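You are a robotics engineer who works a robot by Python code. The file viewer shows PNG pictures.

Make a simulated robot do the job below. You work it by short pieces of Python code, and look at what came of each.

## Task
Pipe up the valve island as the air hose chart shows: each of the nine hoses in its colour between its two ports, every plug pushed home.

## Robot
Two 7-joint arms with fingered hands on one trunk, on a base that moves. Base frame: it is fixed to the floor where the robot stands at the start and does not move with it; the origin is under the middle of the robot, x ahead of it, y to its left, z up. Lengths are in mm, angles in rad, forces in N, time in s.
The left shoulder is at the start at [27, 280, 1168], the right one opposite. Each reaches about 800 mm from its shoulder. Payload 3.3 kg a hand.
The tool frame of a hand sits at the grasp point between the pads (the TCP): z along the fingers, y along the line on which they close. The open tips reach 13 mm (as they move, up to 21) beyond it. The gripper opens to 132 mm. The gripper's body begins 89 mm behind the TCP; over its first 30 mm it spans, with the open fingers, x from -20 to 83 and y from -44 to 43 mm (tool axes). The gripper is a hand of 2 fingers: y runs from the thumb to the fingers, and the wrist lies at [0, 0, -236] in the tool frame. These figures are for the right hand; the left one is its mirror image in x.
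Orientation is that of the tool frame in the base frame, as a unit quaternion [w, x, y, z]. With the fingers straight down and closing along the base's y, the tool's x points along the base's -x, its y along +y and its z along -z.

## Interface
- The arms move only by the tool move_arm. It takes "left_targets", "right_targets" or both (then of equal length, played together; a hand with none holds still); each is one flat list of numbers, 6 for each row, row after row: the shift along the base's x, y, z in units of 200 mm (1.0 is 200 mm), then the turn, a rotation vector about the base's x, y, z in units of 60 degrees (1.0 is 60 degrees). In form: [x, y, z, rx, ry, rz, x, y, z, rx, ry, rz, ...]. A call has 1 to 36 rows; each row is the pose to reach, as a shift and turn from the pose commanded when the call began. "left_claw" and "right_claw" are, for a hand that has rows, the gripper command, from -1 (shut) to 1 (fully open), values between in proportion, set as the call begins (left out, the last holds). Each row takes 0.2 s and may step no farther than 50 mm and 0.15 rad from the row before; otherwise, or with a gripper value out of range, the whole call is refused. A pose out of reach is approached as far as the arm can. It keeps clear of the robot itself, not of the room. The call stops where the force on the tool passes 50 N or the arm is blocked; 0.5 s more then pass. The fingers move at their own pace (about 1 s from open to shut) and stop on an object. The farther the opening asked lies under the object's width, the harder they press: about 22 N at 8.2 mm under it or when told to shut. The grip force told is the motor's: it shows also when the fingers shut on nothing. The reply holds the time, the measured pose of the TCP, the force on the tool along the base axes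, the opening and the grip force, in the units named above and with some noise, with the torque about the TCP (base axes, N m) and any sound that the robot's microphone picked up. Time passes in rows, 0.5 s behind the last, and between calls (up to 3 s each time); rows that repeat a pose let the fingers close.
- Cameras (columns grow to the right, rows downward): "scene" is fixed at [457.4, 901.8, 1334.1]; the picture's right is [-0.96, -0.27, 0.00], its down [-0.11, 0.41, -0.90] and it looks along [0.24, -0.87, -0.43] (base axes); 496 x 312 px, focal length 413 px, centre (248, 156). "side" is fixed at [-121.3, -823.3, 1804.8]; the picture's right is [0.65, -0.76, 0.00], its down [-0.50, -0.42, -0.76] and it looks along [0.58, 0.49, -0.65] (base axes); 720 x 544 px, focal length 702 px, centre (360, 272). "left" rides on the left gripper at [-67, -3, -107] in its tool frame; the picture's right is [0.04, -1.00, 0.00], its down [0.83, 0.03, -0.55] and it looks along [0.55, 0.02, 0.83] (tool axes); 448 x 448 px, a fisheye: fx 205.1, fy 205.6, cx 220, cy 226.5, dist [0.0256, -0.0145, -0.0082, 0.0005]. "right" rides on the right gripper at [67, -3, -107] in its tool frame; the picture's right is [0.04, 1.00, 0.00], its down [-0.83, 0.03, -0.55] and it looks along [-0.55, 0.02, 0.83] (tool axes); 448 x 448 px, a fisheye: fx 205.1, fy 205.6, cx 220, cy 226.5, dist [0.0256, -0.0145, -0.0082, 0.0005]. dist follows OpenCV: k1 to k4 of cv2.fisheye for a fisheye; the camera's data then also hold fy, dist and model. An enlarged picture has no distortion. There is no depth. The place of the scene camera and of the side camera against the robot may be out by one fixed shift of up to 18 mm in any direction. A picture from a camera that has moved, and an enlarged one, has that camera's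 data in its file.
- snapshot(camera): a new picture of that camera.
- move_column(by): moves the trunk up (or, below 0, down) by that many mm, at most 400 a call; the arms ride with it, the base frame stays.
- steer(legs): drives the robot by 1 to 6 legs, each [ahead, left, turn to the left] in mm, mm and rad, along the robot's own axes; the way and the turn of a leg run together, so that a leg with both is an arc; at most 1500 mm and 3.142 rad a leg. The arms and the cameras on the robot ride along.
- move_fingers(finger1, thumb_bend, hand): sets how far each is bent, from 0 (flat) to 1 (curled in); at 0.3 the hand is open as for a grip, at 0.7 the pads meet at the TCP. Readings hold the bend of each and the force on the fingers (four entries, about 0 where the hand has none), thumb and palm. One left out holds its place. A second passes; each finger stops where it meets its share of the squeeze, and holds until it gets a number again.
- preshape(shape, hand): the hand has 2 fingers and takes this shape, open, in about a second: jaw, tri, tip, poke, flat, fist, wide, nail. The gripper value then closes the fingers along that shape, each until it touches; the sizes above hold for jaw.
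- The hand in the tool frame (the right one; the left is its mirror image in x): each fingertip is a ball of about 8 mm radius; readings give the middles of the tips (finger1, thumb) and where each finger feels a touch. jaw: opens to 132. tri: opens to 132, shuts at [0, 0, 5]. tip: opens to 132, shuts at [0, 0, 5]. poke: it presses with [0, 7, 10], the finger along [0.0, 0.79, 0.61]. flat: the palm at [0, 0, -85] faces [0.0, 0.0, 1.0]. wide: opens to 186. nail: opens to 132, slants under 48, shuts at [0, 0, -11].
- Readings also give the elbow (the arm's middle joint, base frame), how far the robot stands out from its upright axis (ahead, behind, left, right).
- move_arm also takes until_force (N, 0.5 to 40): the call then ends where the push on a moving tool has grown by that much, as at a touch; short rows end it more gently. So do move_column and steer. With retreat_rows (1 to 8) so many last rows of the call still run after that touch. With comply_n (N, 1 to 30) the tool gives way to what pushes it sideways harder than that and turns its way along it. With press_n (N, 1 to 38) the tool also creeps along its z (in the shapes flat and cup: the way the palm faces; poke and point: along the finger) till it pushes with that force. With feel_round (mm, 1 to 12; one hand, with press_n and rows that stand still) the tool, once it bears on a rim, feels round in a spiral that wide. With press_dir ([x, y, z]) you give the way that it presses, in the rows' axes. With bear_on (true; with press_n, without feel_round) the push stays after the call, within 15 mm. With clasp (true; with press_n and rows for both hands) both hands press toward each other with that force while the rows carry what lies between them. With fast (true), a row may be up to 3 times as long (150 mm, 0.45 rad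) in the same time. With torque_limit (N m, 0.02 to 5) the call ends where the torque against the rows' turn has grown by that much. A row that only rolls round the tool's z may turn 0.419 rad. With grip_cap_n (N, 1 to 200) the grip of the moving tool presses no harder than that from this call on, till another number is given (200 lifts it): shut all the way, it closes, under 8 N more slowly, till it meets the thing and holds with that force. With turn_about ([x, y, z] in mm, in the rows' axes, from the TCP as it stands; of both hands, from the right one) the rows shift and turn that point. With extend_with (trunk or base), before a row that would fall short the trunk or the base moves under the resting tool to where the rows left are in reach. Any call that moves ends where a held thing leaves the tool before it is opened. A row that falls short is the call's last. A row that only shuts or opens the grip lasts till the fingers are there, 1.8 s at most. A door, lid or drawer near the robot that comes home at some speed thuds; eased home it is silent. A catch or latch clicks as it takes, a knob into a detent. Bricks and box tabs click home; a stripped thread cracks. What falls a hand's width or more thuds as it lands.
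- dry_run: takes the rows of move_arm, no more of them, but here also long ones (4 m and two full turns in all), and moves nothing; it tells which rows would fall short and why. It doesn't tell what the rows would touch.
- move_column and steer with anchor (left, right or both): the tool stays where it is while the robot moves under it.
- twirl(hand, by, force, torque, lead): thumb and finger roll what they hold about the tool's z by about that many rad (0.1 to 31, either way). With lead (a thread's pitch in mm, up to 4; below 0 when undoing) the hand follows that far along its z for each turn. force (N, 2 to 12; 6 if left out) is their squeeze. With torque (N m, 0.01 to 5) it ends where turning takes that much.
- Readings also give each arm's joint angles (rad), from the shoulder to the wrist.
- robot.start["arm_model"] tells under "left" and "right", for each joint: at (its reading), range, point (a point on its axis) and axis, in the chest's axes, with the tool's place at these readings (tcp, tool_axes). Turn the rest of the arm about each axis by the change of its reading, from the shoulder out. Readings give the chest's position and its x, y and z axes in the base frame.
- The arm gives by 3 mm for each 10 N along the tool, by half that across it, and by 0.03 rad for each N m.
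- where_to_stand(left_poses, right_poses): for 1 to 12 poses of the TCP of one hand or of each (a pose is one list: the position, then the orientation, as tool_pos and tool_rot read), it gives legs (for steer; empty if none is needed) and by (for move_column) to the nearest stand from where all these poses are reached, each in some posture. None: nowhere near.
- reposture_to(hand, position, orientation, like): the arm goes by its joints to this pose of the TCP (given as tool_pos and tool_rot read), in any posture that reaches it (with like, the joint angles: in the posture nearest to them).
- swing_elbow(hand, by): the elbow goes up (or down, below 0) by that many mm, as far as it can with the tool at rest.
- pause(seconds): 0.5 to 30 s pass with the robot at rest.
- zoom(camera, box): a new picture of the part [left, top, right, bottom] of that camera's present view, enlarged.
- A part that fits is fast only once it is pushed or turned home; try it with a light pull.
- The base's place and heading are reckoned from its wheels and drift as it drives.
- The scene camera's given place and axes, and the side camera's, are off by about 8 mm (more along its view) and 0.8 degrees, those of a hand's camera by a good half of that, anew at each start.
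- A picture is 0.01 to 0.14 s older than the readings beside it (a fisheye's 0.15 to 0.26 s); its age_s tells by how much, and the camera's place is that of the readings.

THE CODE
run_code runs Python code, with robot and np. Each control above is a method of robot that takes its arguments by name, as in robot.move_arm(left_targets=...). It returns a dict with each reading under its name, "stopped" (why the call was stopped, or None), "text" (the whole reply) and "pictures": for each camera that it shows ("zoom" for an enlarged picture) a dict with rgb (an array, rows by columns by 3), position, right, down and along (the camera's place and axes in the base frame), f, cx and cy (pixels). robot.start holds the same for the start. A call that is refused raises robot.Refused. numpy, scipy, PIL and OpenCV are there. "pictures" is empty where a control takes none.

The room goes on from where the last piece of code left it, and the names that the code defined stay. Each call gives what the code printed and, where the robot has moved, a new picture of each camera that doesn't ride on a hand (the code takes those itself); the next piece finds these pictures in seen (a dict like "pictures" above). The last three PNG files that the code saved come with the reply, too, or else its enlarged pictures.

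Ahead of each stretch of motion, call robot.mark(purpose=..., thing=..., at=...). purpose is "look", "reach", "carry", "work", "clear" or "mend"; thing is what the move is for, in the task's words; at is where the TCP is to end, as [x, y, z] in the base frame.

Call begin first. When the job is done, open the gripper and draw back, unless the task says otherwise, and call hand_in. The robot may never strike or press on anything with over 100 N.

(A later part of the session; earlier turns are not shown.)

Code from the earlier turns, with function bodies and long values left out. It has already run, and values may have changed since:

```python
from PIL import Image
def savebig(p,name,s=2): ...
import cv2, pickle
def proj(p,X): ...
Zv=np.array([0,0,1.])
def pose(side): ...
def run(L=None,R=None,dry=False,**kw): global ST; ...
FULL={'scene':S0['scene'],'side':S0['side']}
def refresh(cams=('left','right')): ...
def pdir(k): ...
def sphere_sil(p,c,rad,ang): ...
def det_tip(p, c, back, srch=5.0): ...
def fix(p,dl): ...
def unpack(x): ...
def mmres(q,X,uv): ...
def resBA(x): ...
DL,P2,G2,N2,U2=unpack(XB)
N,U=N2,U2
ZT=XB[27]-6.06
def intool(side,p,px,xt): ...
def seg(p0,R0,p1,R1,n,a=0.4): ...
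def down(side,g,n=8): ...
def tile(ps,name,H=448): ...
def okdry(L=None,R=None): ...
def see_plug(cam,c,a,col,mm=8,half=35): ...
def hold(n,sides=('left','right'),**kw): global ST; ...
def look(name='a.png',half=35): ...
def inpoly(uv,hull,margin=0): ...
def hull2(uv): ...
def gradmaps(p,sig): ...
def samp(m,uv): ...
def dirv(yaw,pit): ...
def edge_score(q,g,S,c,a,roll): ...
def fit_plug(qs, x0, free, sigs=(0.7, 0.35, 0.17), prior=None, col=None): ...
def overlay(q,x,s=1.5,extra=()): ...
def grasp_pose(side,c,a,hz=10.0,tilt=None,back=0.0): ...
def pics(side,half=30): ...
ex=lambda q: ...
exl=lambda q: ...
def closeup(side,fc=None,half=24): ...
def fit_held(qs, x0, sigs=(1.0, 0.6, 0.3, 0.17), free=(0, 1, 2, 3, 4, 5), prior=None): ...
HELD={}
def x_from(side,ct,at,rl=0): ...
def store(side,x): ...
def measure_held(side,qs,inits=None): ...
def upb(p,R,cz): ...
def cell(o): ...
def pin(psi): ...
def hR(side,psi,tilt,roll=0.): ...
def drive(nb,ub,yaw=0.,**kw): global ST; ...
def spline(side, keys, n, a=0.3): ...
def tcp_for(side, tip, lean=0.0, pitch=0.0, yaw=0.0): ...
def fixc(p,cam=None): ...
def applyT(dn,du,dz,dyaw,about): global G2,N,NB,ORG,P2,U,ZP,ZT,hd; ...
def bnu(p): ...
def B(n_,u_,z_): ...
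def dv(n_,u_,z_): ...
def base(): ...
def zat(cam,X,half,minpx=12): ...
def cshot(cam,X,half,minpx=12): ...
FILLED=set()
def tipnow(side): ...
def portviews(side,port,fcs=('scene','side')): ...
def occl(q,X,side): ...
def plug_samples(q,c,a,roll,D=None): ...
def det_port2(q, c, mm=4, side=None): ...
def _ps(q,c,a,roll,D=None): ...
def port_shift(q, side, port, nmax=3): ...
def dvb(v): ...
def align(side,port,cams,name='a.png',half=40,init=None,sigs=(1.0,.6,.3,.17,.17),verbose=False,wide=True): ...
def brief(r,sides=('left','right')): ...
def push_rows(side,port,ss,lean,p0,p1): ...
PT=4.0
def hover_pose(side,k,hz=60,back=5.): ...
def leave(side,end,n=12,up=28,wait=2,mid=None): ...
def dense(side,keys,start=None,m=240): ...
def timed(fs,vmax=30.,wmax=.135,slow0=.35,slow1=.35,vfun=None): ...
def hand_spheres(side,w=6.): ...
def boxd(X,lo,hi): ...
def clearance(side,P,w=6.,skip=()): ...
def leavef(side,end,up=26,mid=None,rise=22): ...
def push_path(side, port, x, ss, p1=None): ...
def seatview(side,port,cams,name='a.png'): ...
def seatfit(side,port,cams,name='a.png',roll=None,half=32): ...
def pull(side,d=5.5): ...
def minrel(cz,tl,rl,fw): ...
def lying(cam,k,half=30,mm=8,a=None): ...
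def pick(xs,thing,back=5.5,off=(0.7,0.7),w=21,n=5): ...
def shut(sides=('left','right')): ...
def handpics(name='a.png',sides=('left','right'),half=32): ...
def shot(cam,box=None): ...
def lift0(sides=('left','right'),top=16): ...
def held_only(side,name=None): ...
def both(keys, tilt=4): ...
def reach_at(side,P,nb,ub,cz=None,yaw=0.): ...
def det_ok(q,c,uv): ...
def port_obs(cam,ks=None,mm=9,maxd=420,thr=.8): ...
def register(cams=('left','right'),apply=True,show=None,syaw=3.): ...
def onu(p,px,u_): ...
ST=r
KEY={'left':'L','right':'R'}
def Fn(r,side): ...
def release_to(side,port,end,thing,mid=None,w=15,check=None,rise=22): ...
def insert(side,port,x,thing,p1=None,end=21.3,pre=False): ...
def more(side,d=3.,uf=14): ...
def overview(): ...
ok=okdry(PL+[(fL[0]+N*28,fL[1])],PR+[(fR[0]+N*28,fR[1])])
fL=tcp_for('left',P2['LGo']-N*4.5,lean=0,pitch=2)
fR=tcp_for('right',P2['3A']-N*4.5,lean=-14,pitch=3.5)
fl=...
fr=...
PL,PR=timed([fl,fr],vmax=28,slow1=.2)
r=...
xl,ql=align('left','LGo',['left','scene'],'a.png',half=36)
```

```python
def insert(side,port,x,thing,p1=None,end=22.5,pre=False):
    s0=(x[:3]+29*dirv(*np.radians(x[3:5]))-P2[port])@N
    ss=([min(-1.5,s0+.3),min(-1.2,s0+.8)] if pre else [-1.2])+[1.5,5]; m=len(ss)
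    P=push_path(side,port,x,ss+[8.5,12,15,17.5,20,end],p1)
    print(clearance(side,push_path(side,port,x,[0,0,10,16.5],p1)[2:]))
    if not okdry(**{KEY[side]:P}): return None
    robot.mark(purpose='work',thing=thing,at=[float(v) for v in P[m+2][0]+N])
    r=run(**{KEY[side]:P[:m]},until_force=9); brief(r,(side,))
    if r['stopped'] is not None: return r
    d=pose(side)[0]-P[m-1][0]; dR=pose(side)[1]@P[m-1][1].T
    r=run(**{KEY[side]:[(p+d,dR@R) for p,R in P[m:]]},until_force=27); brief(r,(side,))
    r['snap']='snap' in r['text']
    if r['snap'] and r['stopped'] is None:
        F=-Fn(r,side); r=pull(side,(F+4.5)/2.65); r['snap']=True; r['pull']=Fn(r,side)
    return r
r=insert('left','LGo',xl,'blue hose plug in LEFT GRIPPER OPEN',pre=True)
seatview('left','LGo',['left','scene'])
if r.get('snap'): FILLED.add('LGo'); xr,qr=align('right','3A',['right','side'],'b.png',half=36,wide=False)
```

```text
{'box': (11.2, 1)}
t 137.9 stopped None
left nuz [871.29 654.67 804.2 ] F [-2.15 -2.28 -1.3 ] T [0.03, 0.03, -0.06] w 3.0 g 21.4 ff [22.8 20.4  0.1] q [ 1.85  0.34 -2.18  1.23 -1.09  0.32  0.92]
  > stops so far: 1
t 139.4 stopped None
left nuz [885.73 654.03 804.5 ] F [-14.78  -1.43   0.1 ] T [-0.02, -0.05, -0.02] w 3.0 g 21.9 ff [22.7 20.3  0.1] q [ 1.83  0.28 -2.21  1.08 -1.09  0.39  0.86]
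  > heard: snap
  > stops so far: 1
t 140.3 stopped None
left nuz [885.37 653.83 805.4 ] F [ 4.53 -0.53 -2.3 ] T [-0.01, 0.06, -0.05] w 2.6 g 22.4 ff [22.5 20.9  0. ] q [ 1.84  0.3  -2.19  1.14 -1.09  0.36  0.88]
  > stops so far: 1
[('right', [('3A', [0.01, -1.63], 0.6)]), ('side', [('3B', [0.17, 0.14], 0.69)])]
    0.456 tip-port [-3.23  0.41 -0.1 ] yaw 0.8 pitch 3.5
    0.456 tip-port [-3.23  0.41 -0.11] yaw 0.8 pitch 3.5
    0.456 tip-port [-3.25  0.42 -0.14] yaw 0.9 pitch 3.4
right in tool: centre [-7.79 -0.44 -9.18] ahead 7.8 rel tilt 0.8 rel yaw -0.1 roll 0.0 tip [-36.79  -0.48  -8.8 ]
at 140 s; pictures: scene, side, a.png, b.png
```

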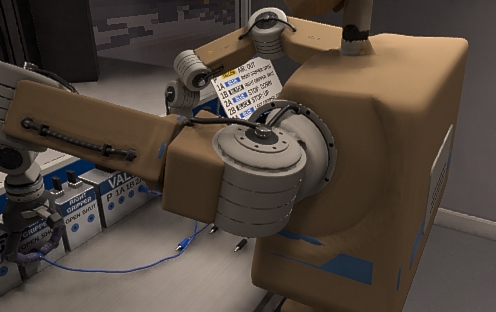

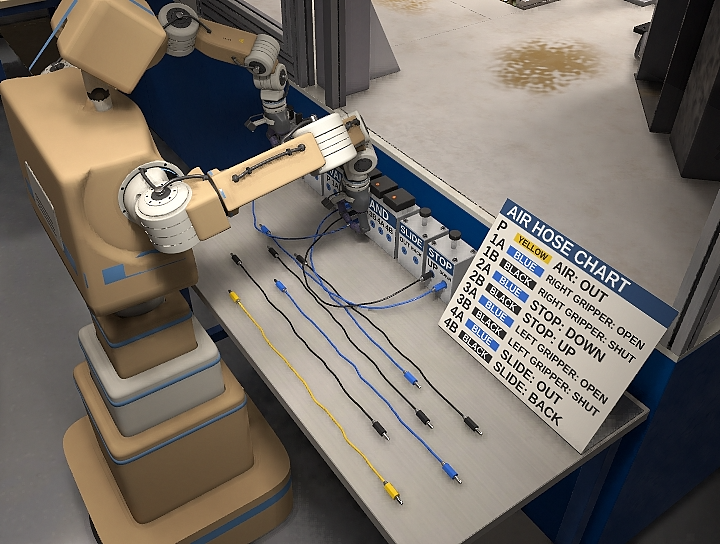

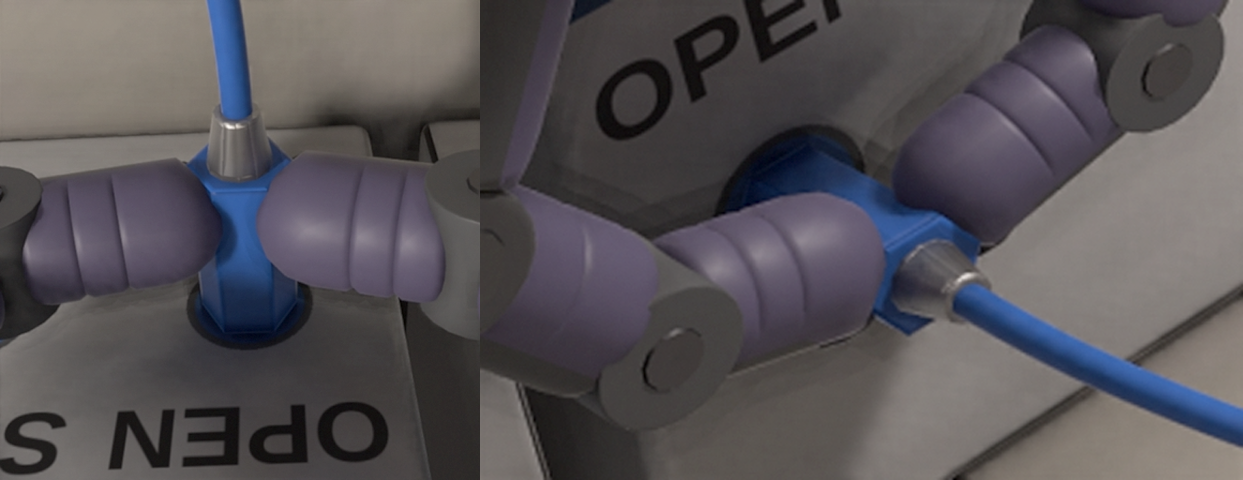

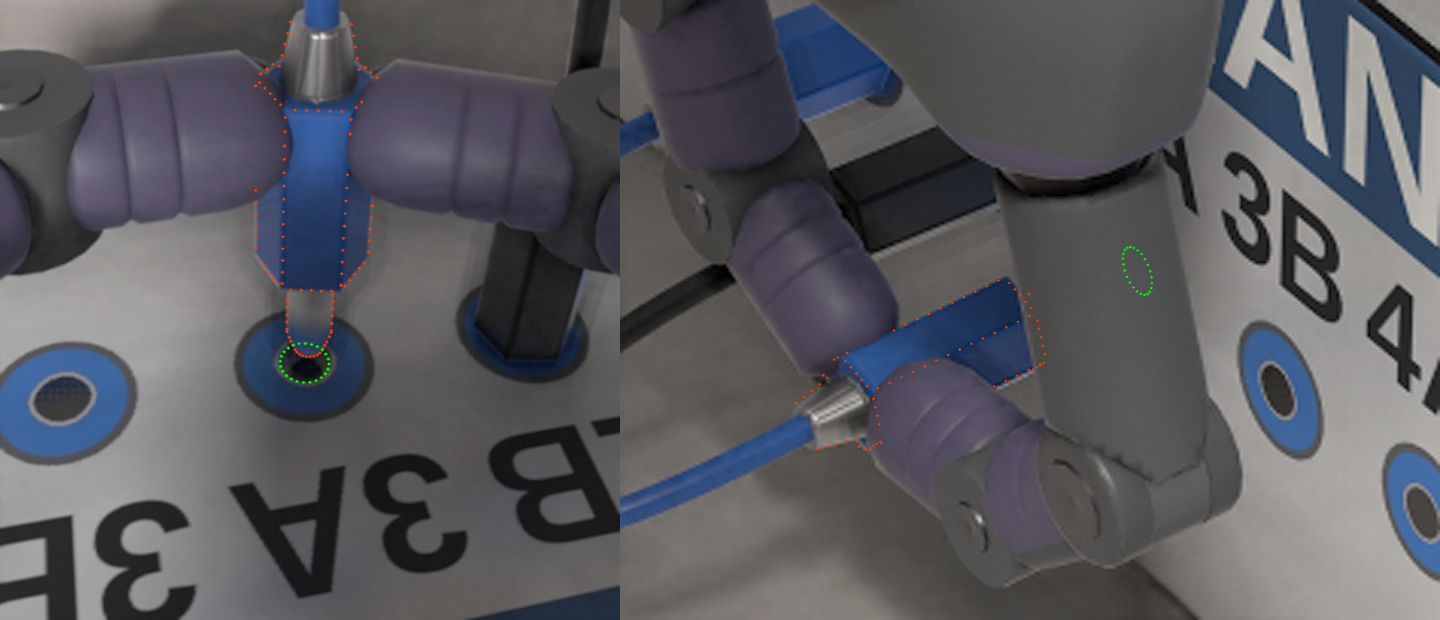

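```python
def ready_pose(side,fw=400,rel=281,z=845):
    nb,ub,_=base(); sg=1 if side=='left' else -1
    return B(nb+fw,ub+sg*rel,z),hR(side,90*sg,PT)
r=release_to('left','LGo',ready_pose('left'),'blue hose plug in LEFT GRIPPER OPEN',w=18,rise=8)
xr,qr=align('right','3A',['right','side'],'b.png',half=36,wide=False)
r=insert('right','3A',xr,'blue hose plug in 3A')
seatview('right','3A',['right','side'])
```

```text
17 {'box': (8.9, 0), 'knob': (23.3, 1)}
t 146.2 stopped None
left nuz [754.79 678.87 846.8 ] F [ 0.69 -0.22  0.4 ] T [-0.03, -0.04, -0.01] w 17.4 g 0.1 ff [0.  0.1 0.1] q [ 1.99  0.6  -2.03  1.85 -1.32  0.2   2.78]
  > stops so far: 1
[('right', [('3A', [-0.12, -1.77], 0.62)]), ('side', [('3B', [0.13, 0.15], 0.68)])]
    0.446 tip-port [-3.79  0.65 -0.38] yaw 0.6 pitch 3.7
    0.445 tip-port [-3.84  0.62 -0.34] yaw 0.6 pitch 3.7
    0.441 tip-port [-3.83  0.63 -0.38] yaw 0.6 pitch 3.6
right in tool: centre [-8.06 -0.28 -8.76] ahead 8.1 rel tilt 0.6 rel yaw -0.2 roll 2.1 tip [-37.06  -0.38  -8.47]
{'box': (3.3, 1), 'valve': (14.9, 1), 'knob': (22.9, 1), 'plug': (3.5, 0)}
t 147.2 stopped None
right nuz [874.06 297.47 800.6 ] F [-3.    1.01  0.2 ] T [-0.02, -0.01, 0.0] w 4.0 g 22.2 ff [22.3 20.   0. ] q [ 1.82  0.07 -2.22  1.11 -0.79  0.48  1.2 ]
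  > stops so far: 1
t 148.9 stopped None
right nuz [885.8  296.78 801.9 ] F [-15.57  -3.01   3.7 ] T [-0.01, -0.03, -0.06] w 4.6 g 21.8 ff [22.3 25.2  0. ] q [ 1.78  0.01 -2.24  0.95 -0.81  0.56  1.14]
  > heard: snap
  > stops so far: 1
t 149.8 stopped None
right nuz [885.47 296.48 801.8 ] F [ 0.58 -0.82  1.49] T [0.05, 0.0, -0.05] w 4.2 g 22.3 ff [22.9 23.7  0. ] q [ 1.8   0.04 -2.22  1.   -0.81  0.53  1.15]
  > stops so far: 1
at 150 s; pictures: scene, side, b.png, a.png
```

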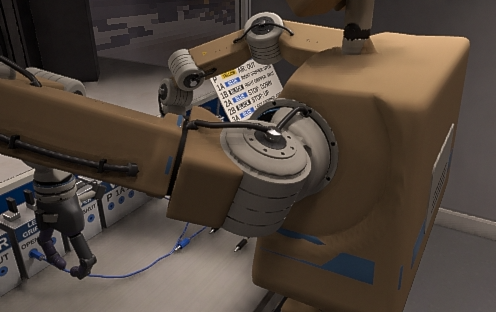

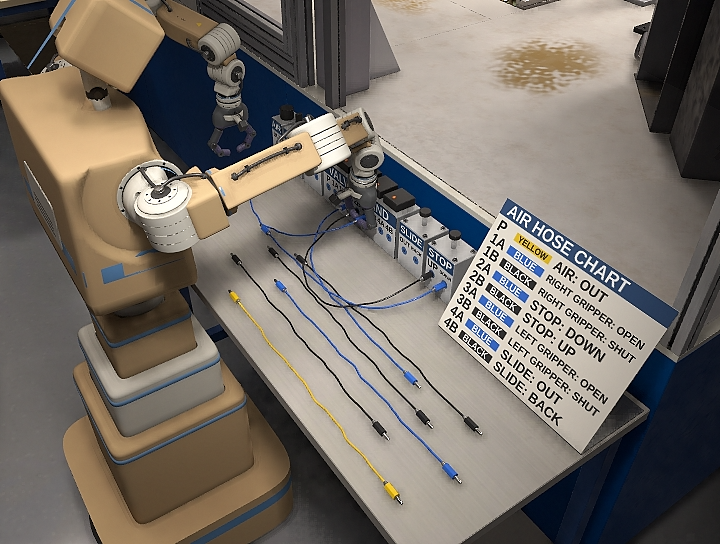

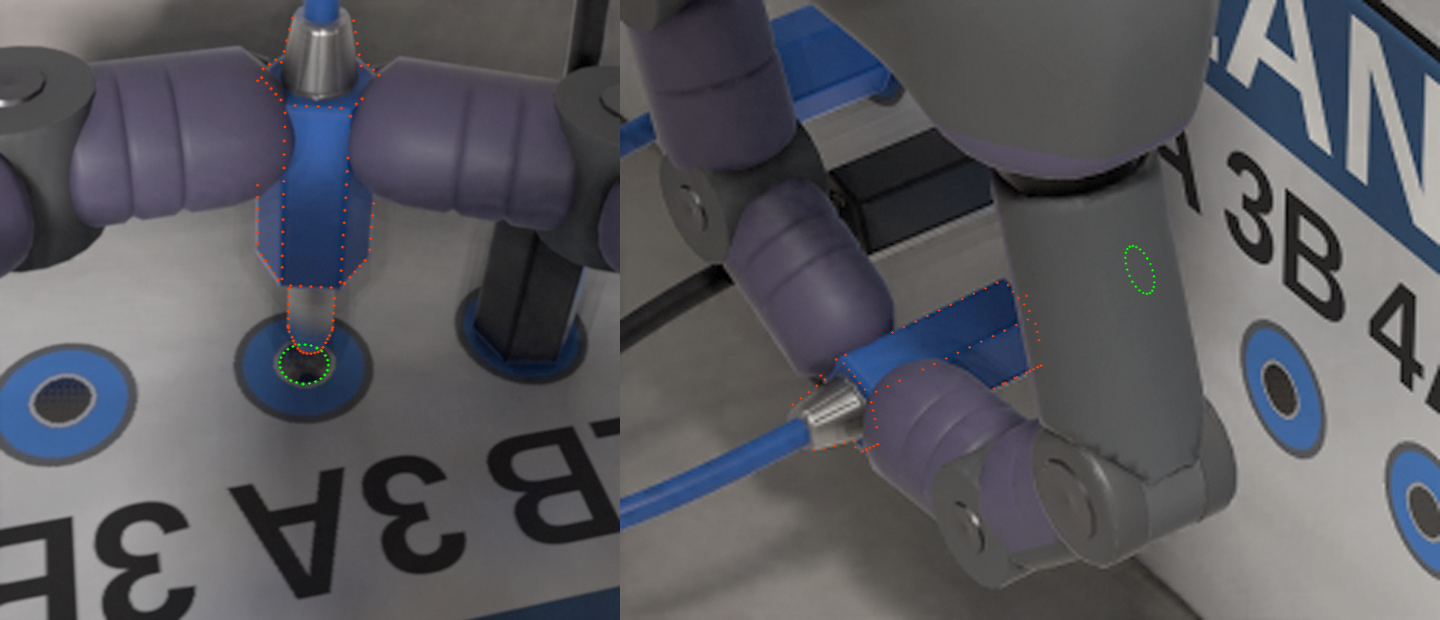

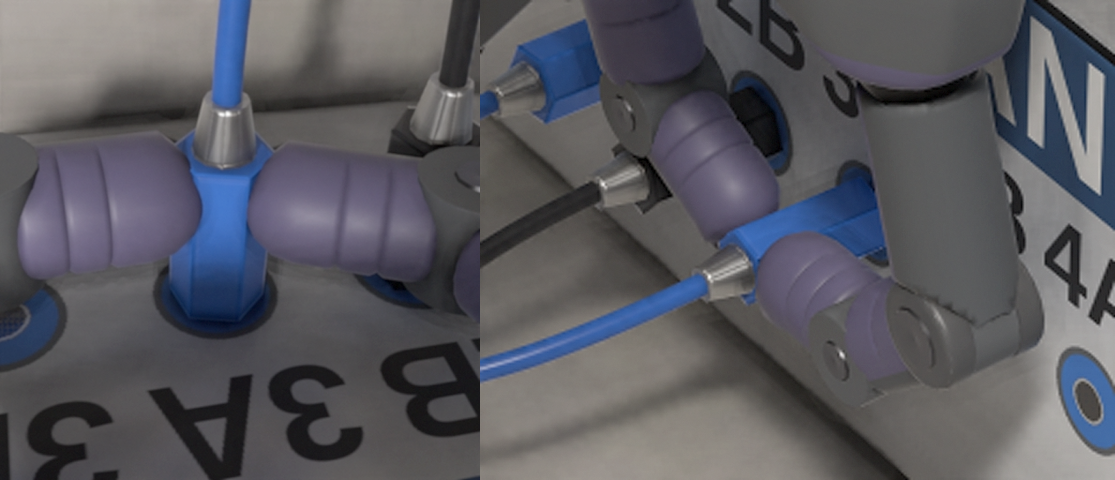

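```python
r=pull('right',1.3)
if Fn(r,'right')>1.5:
    r=release_to('right','3A',ready_pose('right'),'blue hose plug in 3A',w=15,rise=15)
def topdown(cam,box,name,nr=(560,910),ur=(-350,740),z=None,s=1.3):
    q=fixc(shot(cam,box)) if box is not None else fixc(shot(cam)); z=ZT+4 if z is None else z
    uu,nn=np.meshgrid(np.arange(ur[1],ur[0],-1/s),np.arange(nr[1],nr[0],-1/s))
    X=B(0,0,z)+nn[...,None]*N+uu[...,None]*U; uv=proj(q,X.reshape(-1,3)).reshape(*nn.shape,2).astype(np.float32)
    im=cv2.remap(q['rgb'].astype(np.uint8),uv[...,0],uv[...,1],cv2.INTER_CUBIC); im=np.ascontiguousarray((255*(im/255.)**.8).astype(np.uint8))
    for u_ in range(int(np.ceil(ur[0]/50))*50,ur[1],50):
        xx=int((ur[1]-u_)*s); cv2.line(im,(xx,im.shape[0]-8),(xx,im.shape[0]),(255,0,0),1); cv2.putText(im,str(u_),(xx-12,im.shape[0]-10),cv2.FONT_HERSHEY_SIMPLEX,.38,(255,0,0),1)
    for n_ in range(int(np.ceil(nr[0]/50))*50,nr[1],50):
        yy=int((nr[1]-n_)*s); cv2.line(im,(0,yy),(8,yy),(255,0,0),1); cv2.putText(im,str(n_),(10,yy+4),cv2.FONT_HERSHEY_SIMPLEX,.38,(255,0,0),1)
    Image.fromarray(im).save(name); return im
_=topdown('side',[215,170,400,310],'a.png',nr=(560,910),ur=(100,640),s=2.2); _=topdown('scene',[20,190,270,300],'b.png',nr=(560,910),ur=(200,700),s=2.2)
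refresh(); tile([FULL['left'],FULL['right']],'c.png',700)
```

```text
t 150.7 stopped None
right nuz [885.44 299.49 803.6 ] F [ 8.03 -0.79  0.22] T [0.04, 0.12, -0.05] w 4.1 g 21.9 ff [22.2 22.9  0. ] q [ 1.8   0.04 -2.21  1.02 -0.81  0.52  1.15]
  > stops so far: 1
17 {'box': (2.8, 1), 'valve': (14.1, 1), 'knob': (22.1, 1), 'plug': (2.0, 0)}
t 155.9 stopped None
right nuz [756.28 114.47 844.  ] F [-0.16 -0.15 -0.9 ] T [-0.01, -0.02, -0.01] w 13.4 g 0.0 ff [0.2 0.  0. ] q [ 1.98  0.56 -2.04  1.82 -1.3   0.2   2.78]
  > stops so far: 1
at 156 s; pictures: scene, side, a.png, b.png, c.png
```

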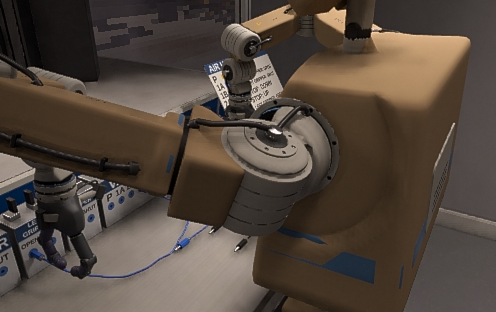

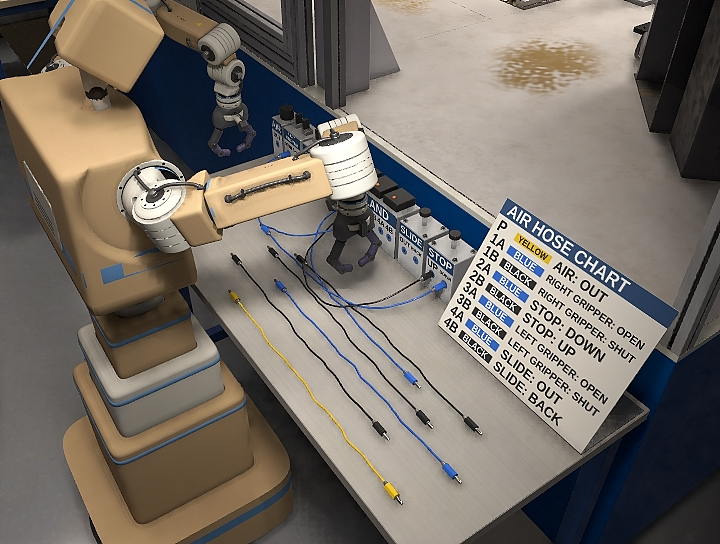

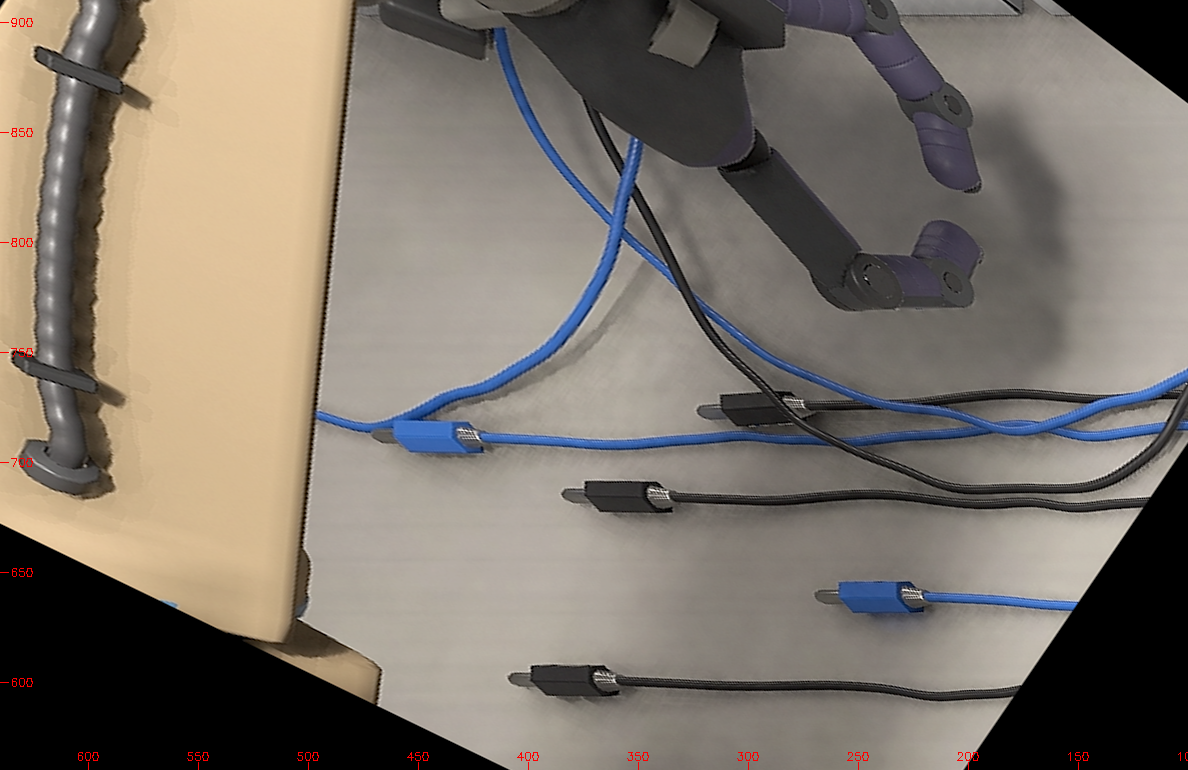

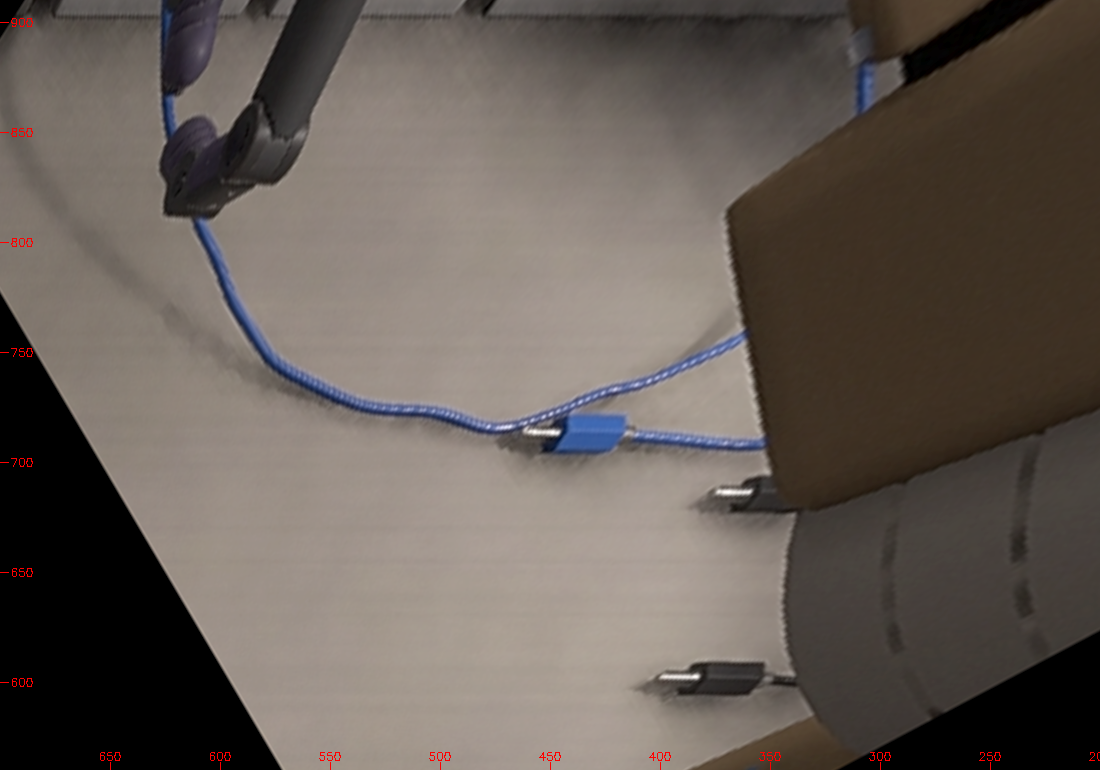

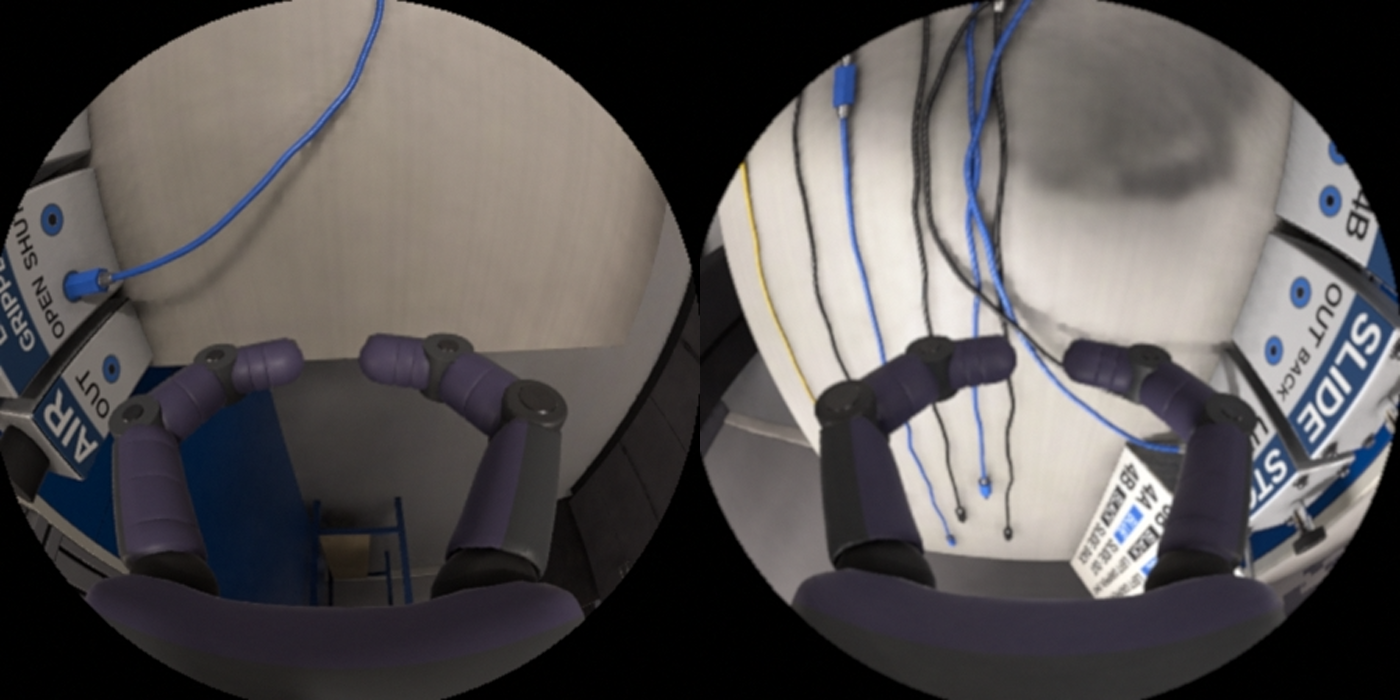

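```python
robot.mark(purpose='reach',thing='black hose for 1B',at=[float(v) for v in G2['6R']+Zv*78])
r=drive(279,66); brief(r); print(base())
refresh(); tile([FULL['left'],FULL['right']],'b.png',700)
xL,qa=lying('left','6L',mm=10); xR,qb=lying('right','6R',mm=10); tile([overlay(qa,xL),overlay(qb,xR)],'a.png',450)
```

```text
t 158.5 stopped None
left nuz [674.29 346.45 845.2 ] F [ 0.47 -0.91  0.6 ] T [0.02, 0.0, 0.04] w 17.4 g 0.1 ff [0.  0.  0.1] q [ 2.    0.59 -2.06  1.84 -1.29  0.21  2.78]
right nuz [ 676.38 -216.42  843.9 ] F [ 0.3  -0.33 -1.2 ] T [0.0, 0.02, 0.0] w 13.4 g 0.0 ff [0.1 0.  0.1] q [ 1.98  0.56 -2.03  1.82 -1.3   0.2   2.79]
  > stops so far: 1
(np.float64(280.5), np.float64(58.8), np.float64(-0.2))
6L at [680.62 345.05 768.2 ] moved [-2.17 -7.22  0.  ] yaw 88.1 score 0.54
6R at [ 670.56 -224.9   768.2 ] moved [ 0.12 -3.84  0.  ] yaw -92.2 score 0.51
at 158 s; pictures: scene, side, b.png, a.png
```

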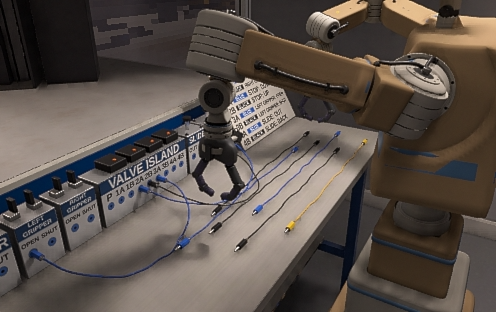

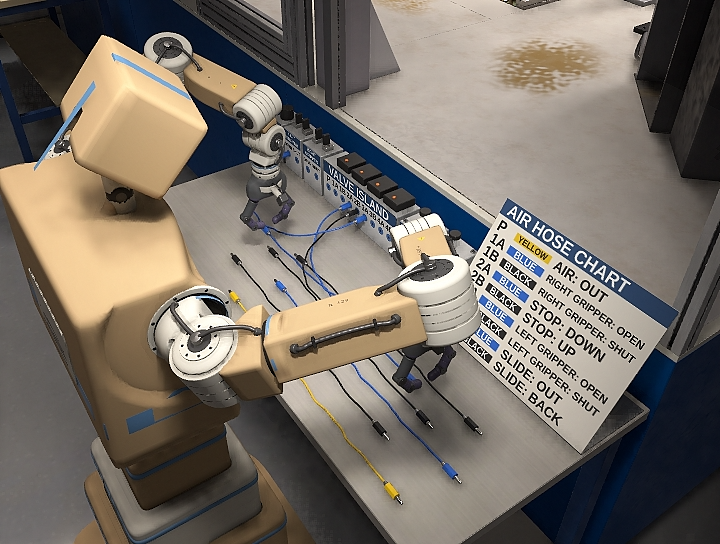

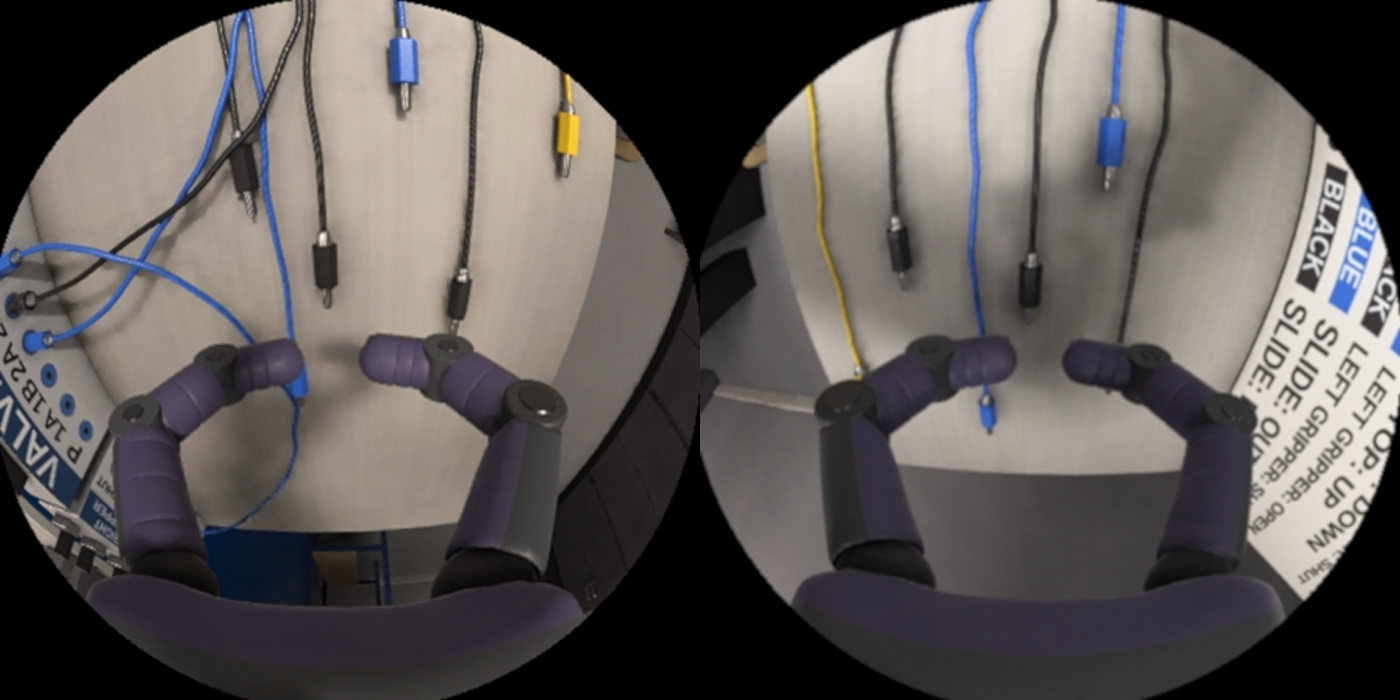

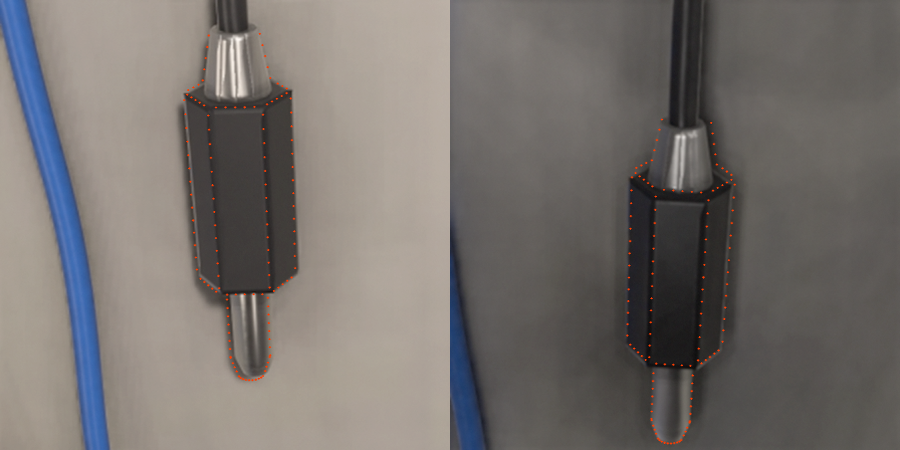

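```python
import inspect
names=[k for k,v in list(globals().items()) if inspect.isfunction(v) and v.__module__ in (None,'__main__',globals().get('__name__'))]
refresh(('left','right','scene','side'))
topdown('side',None,'a.png',nr=(500,910))
a=shot('scene',[60,100,400,300]); savebig(a,'b.png'); tile([FULL['left'],FULL['right']],'c.png',700)
print(base(), bnu(pose('left')[0]), bnu(pose('right')[0]))
```

```text
(np.float64(280.5), np.float64(58.8), np.float64(-0.2)) [674.29 346.45 845.2 ] [ 676.38 -216.42  843.9 ]
at 158 s; pictures: a.png, b.png, c.png
```

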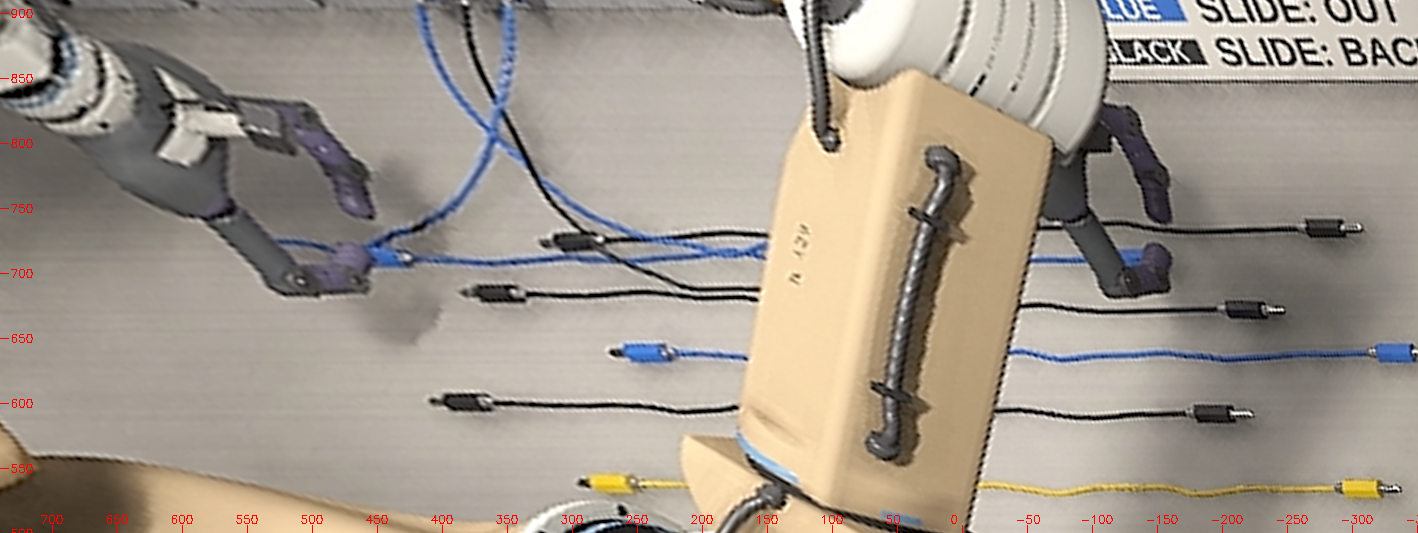

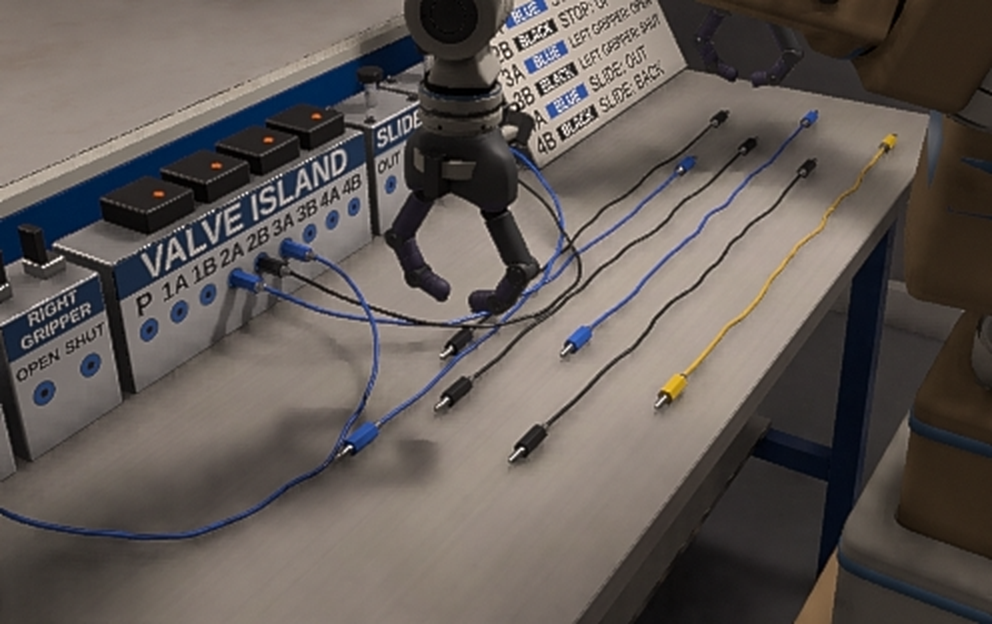

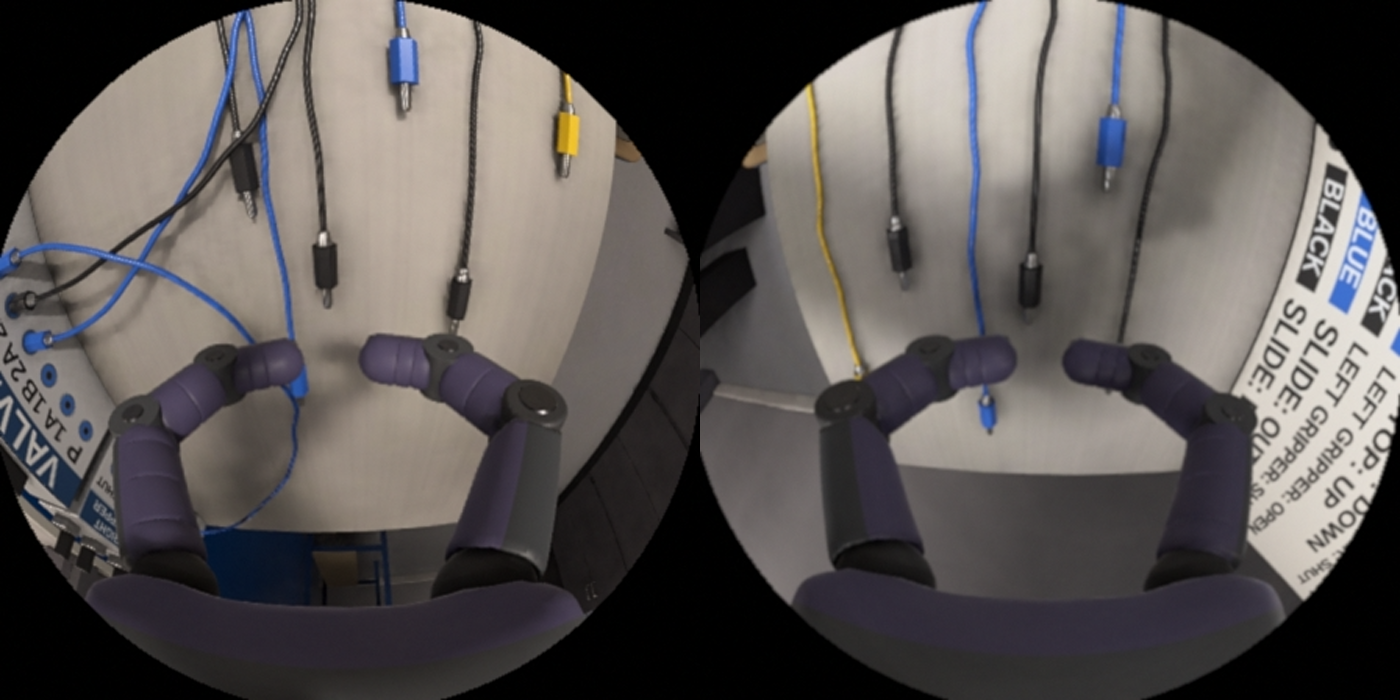

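```python
r=pick({'left':xL,'right':xR},'black hose for 1B',back=6,off=(-0.5,-1.2),w=20,n=7)
handpics()
```

```text
left {}
right {}
left off target [0.94 0.09 0.33]
right off target [ 0.36  0.94 -0.17]
t 161.5 stopped None
left nuz [682.04 340.46 757.4 ] F [0.49 0.28 1.82] T [-0.04, -0.06, -0.01] w 18.5 g 0.1 ff [0.4 0.8 0. ] q [ 1.77  0.53 -2.1   1.72 -1.16  0.03  2.71]
right nuz [ 668.95 -219.18  756.5 ] F [ 0.1  -0.46  1.27] T [0.02, -0.04, 0.01] w 19.6 g 0.1 ff [1.2 0.6 0. ] q [ 1.76  0.55 -2.08  1.75 -1.19  0.01  2.79]
  > stops so far: 1
at 162 s; pictures: scene, side, a.png
```

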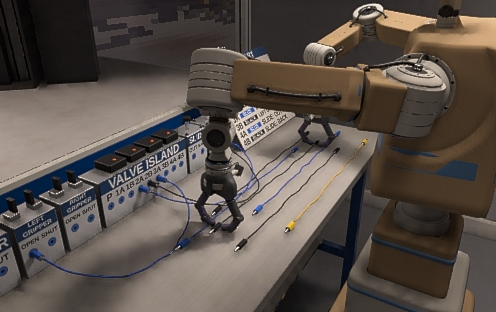

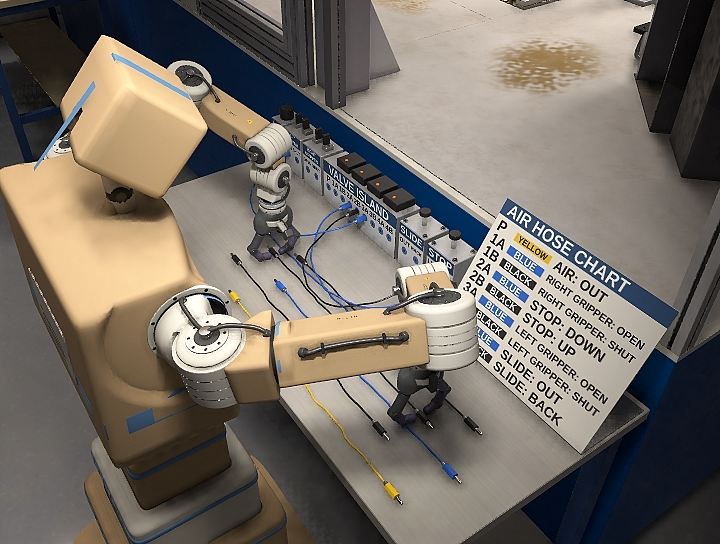

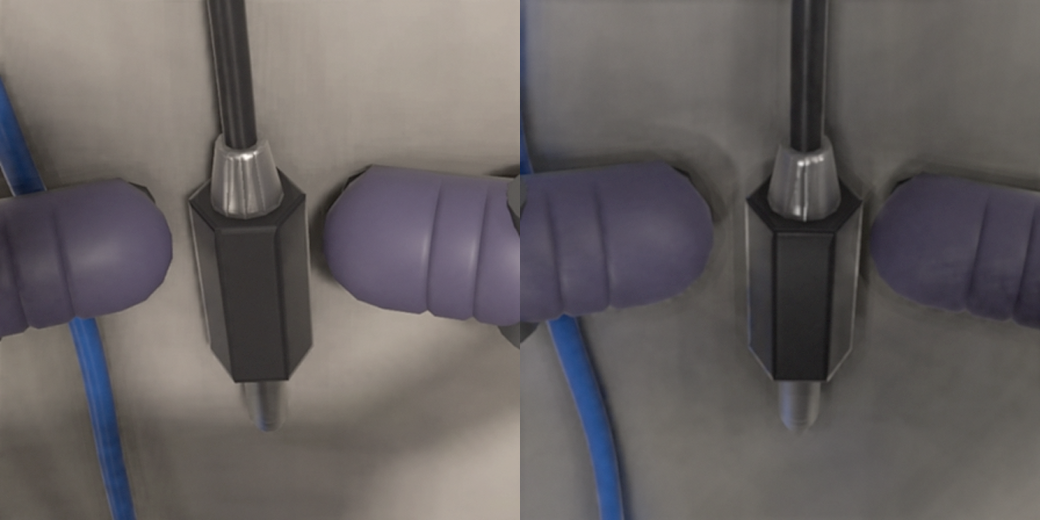

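```python
r=shut()
if all(2<r[s+'_grip_width']<10 for s in ('left','right')):
    robot.mark(purpose='carry',thing='black hose for 1B',at=[float(v) for v in B(640,340,790)])
    r=lift0()
ims=[held_only(s) for s in ('left','right')]; tile(ims,'a.png',520)
```

```text
t 163.8 stopped None
left nuz [680.25 339.84 758.  ] F [ 0.42 -0.4   3.91] T [-0.03, 0.01, 0.0] w 7.6 g 22.1 ff [19.7 18.4  0. ] q [ 1.77  0.53 -2.1   1.72 -1.16  0.04  2.71]
right nuz [ 669.11 -219.03  756.3 ] F [ 0.19 -0.49  4.01] T [-0.02, 0.0, 0.04] w 10.6 g 4.7 ff [5.5 4.6 0. ] q [ 1.76  0.55 -2.08  1.75 -1.19  0.01  2.79]
  > stops so far: 1
score 0.52 left in tool: centre [ 6.96  0.25 -8.29] ahead 7.0 rel tilt 3.1 rel yaw -0.2 roll 2.0 tip [35.92  0.16 -6.72]
score 0.51 right in tool: centre [-7.55 -0.29 -8.59] ahead 7.5 rel tilt 4.9 rel yaw 0.9 roll 0.4 tip [-36.44   0.19  -6.09]
at 164 s; pictures: scene, side, a.png
```

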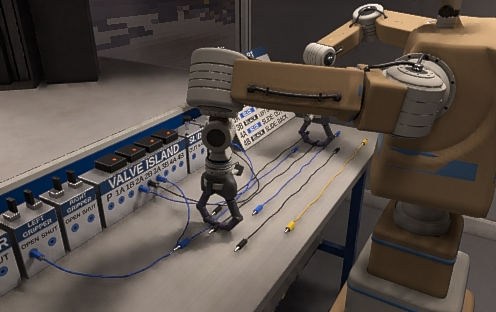

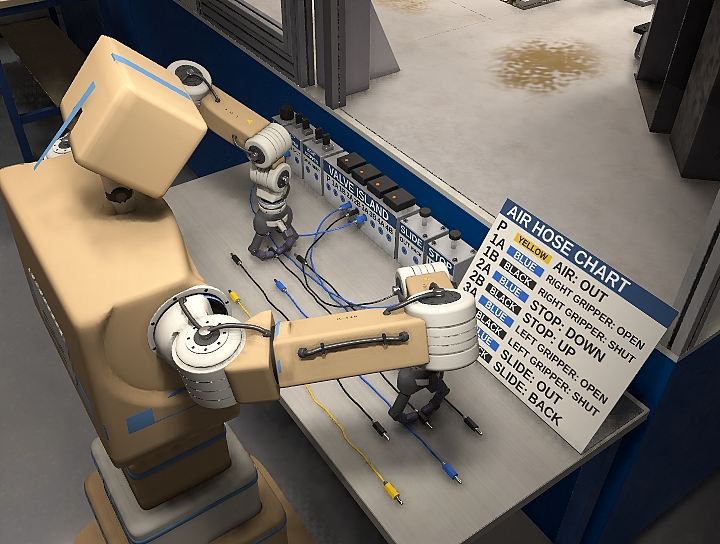

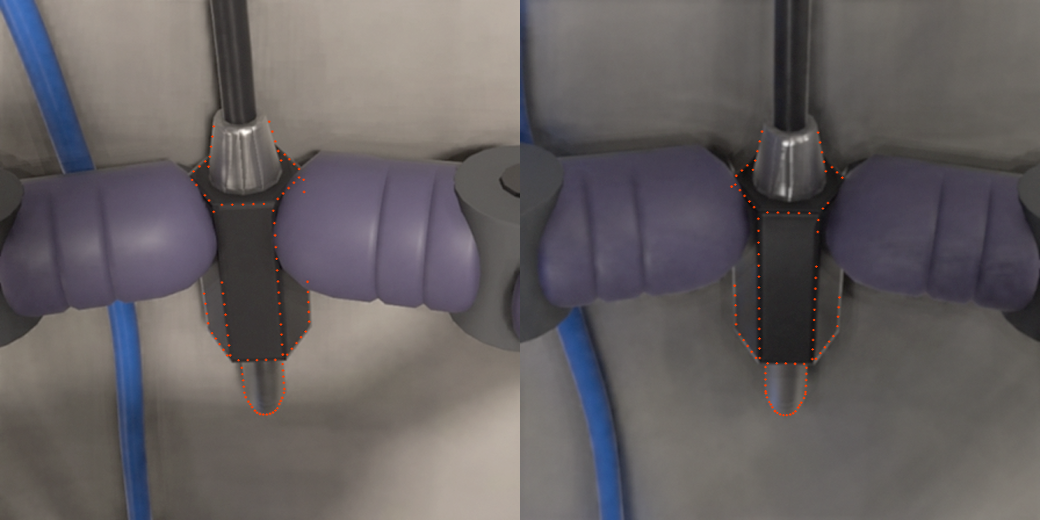

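```python
robot.mark(purpose='reach',thing='black hose for 1B',at=[float(v) for v in pose('right')[0]])
r=hold(3,sides=('right',),right_claw=-1,grip_cap_n=200,press_n=3,press_dir=[0,0,-1]); brief(r)
ims=[held_only(s) for s in ('left','right')]; tile(ims,'a.png',520)
```

```text
t 164.6 stopped None
left nuz [680.25 339.84 758.  ] F [ 0.44 -0.46  4.42] T [0.02, 0.01, -0.04] w 7.6 g 22.5 ff [19.6 18.5  0. ] q [ 1.77  0.53 -2.1   1.72 -1.16  0.04  2.71]
right nuz [ 669.2  -219.32  756.7 ] F [ 0.12 -0.53  3.44] T [0.02, 0.02, -0.01] w 10.5 g 5.2 ff [4.3 4.  0. ] q [ 1.76  0.55 -2.08  1.75 -1.19  0.01  2.79]
  > stops so far: 1
score 0.52 left in tool: centre [ 7.42  0.33 -7.68] ahead 7.4 rel tilt 2.7 rel yaw -0.4 roll 3.0 tip [36.38  0.13 -6.32]
score 0.51 right in tool: centre [-7.59 -0.25 -8.88] ahead 7.6 rel tilt 5.3 rel yaw 1.0 roll 4.3 tip [-36.46   0.29  -6.21]
at 165 s; pictures: scene, side, a.png
```

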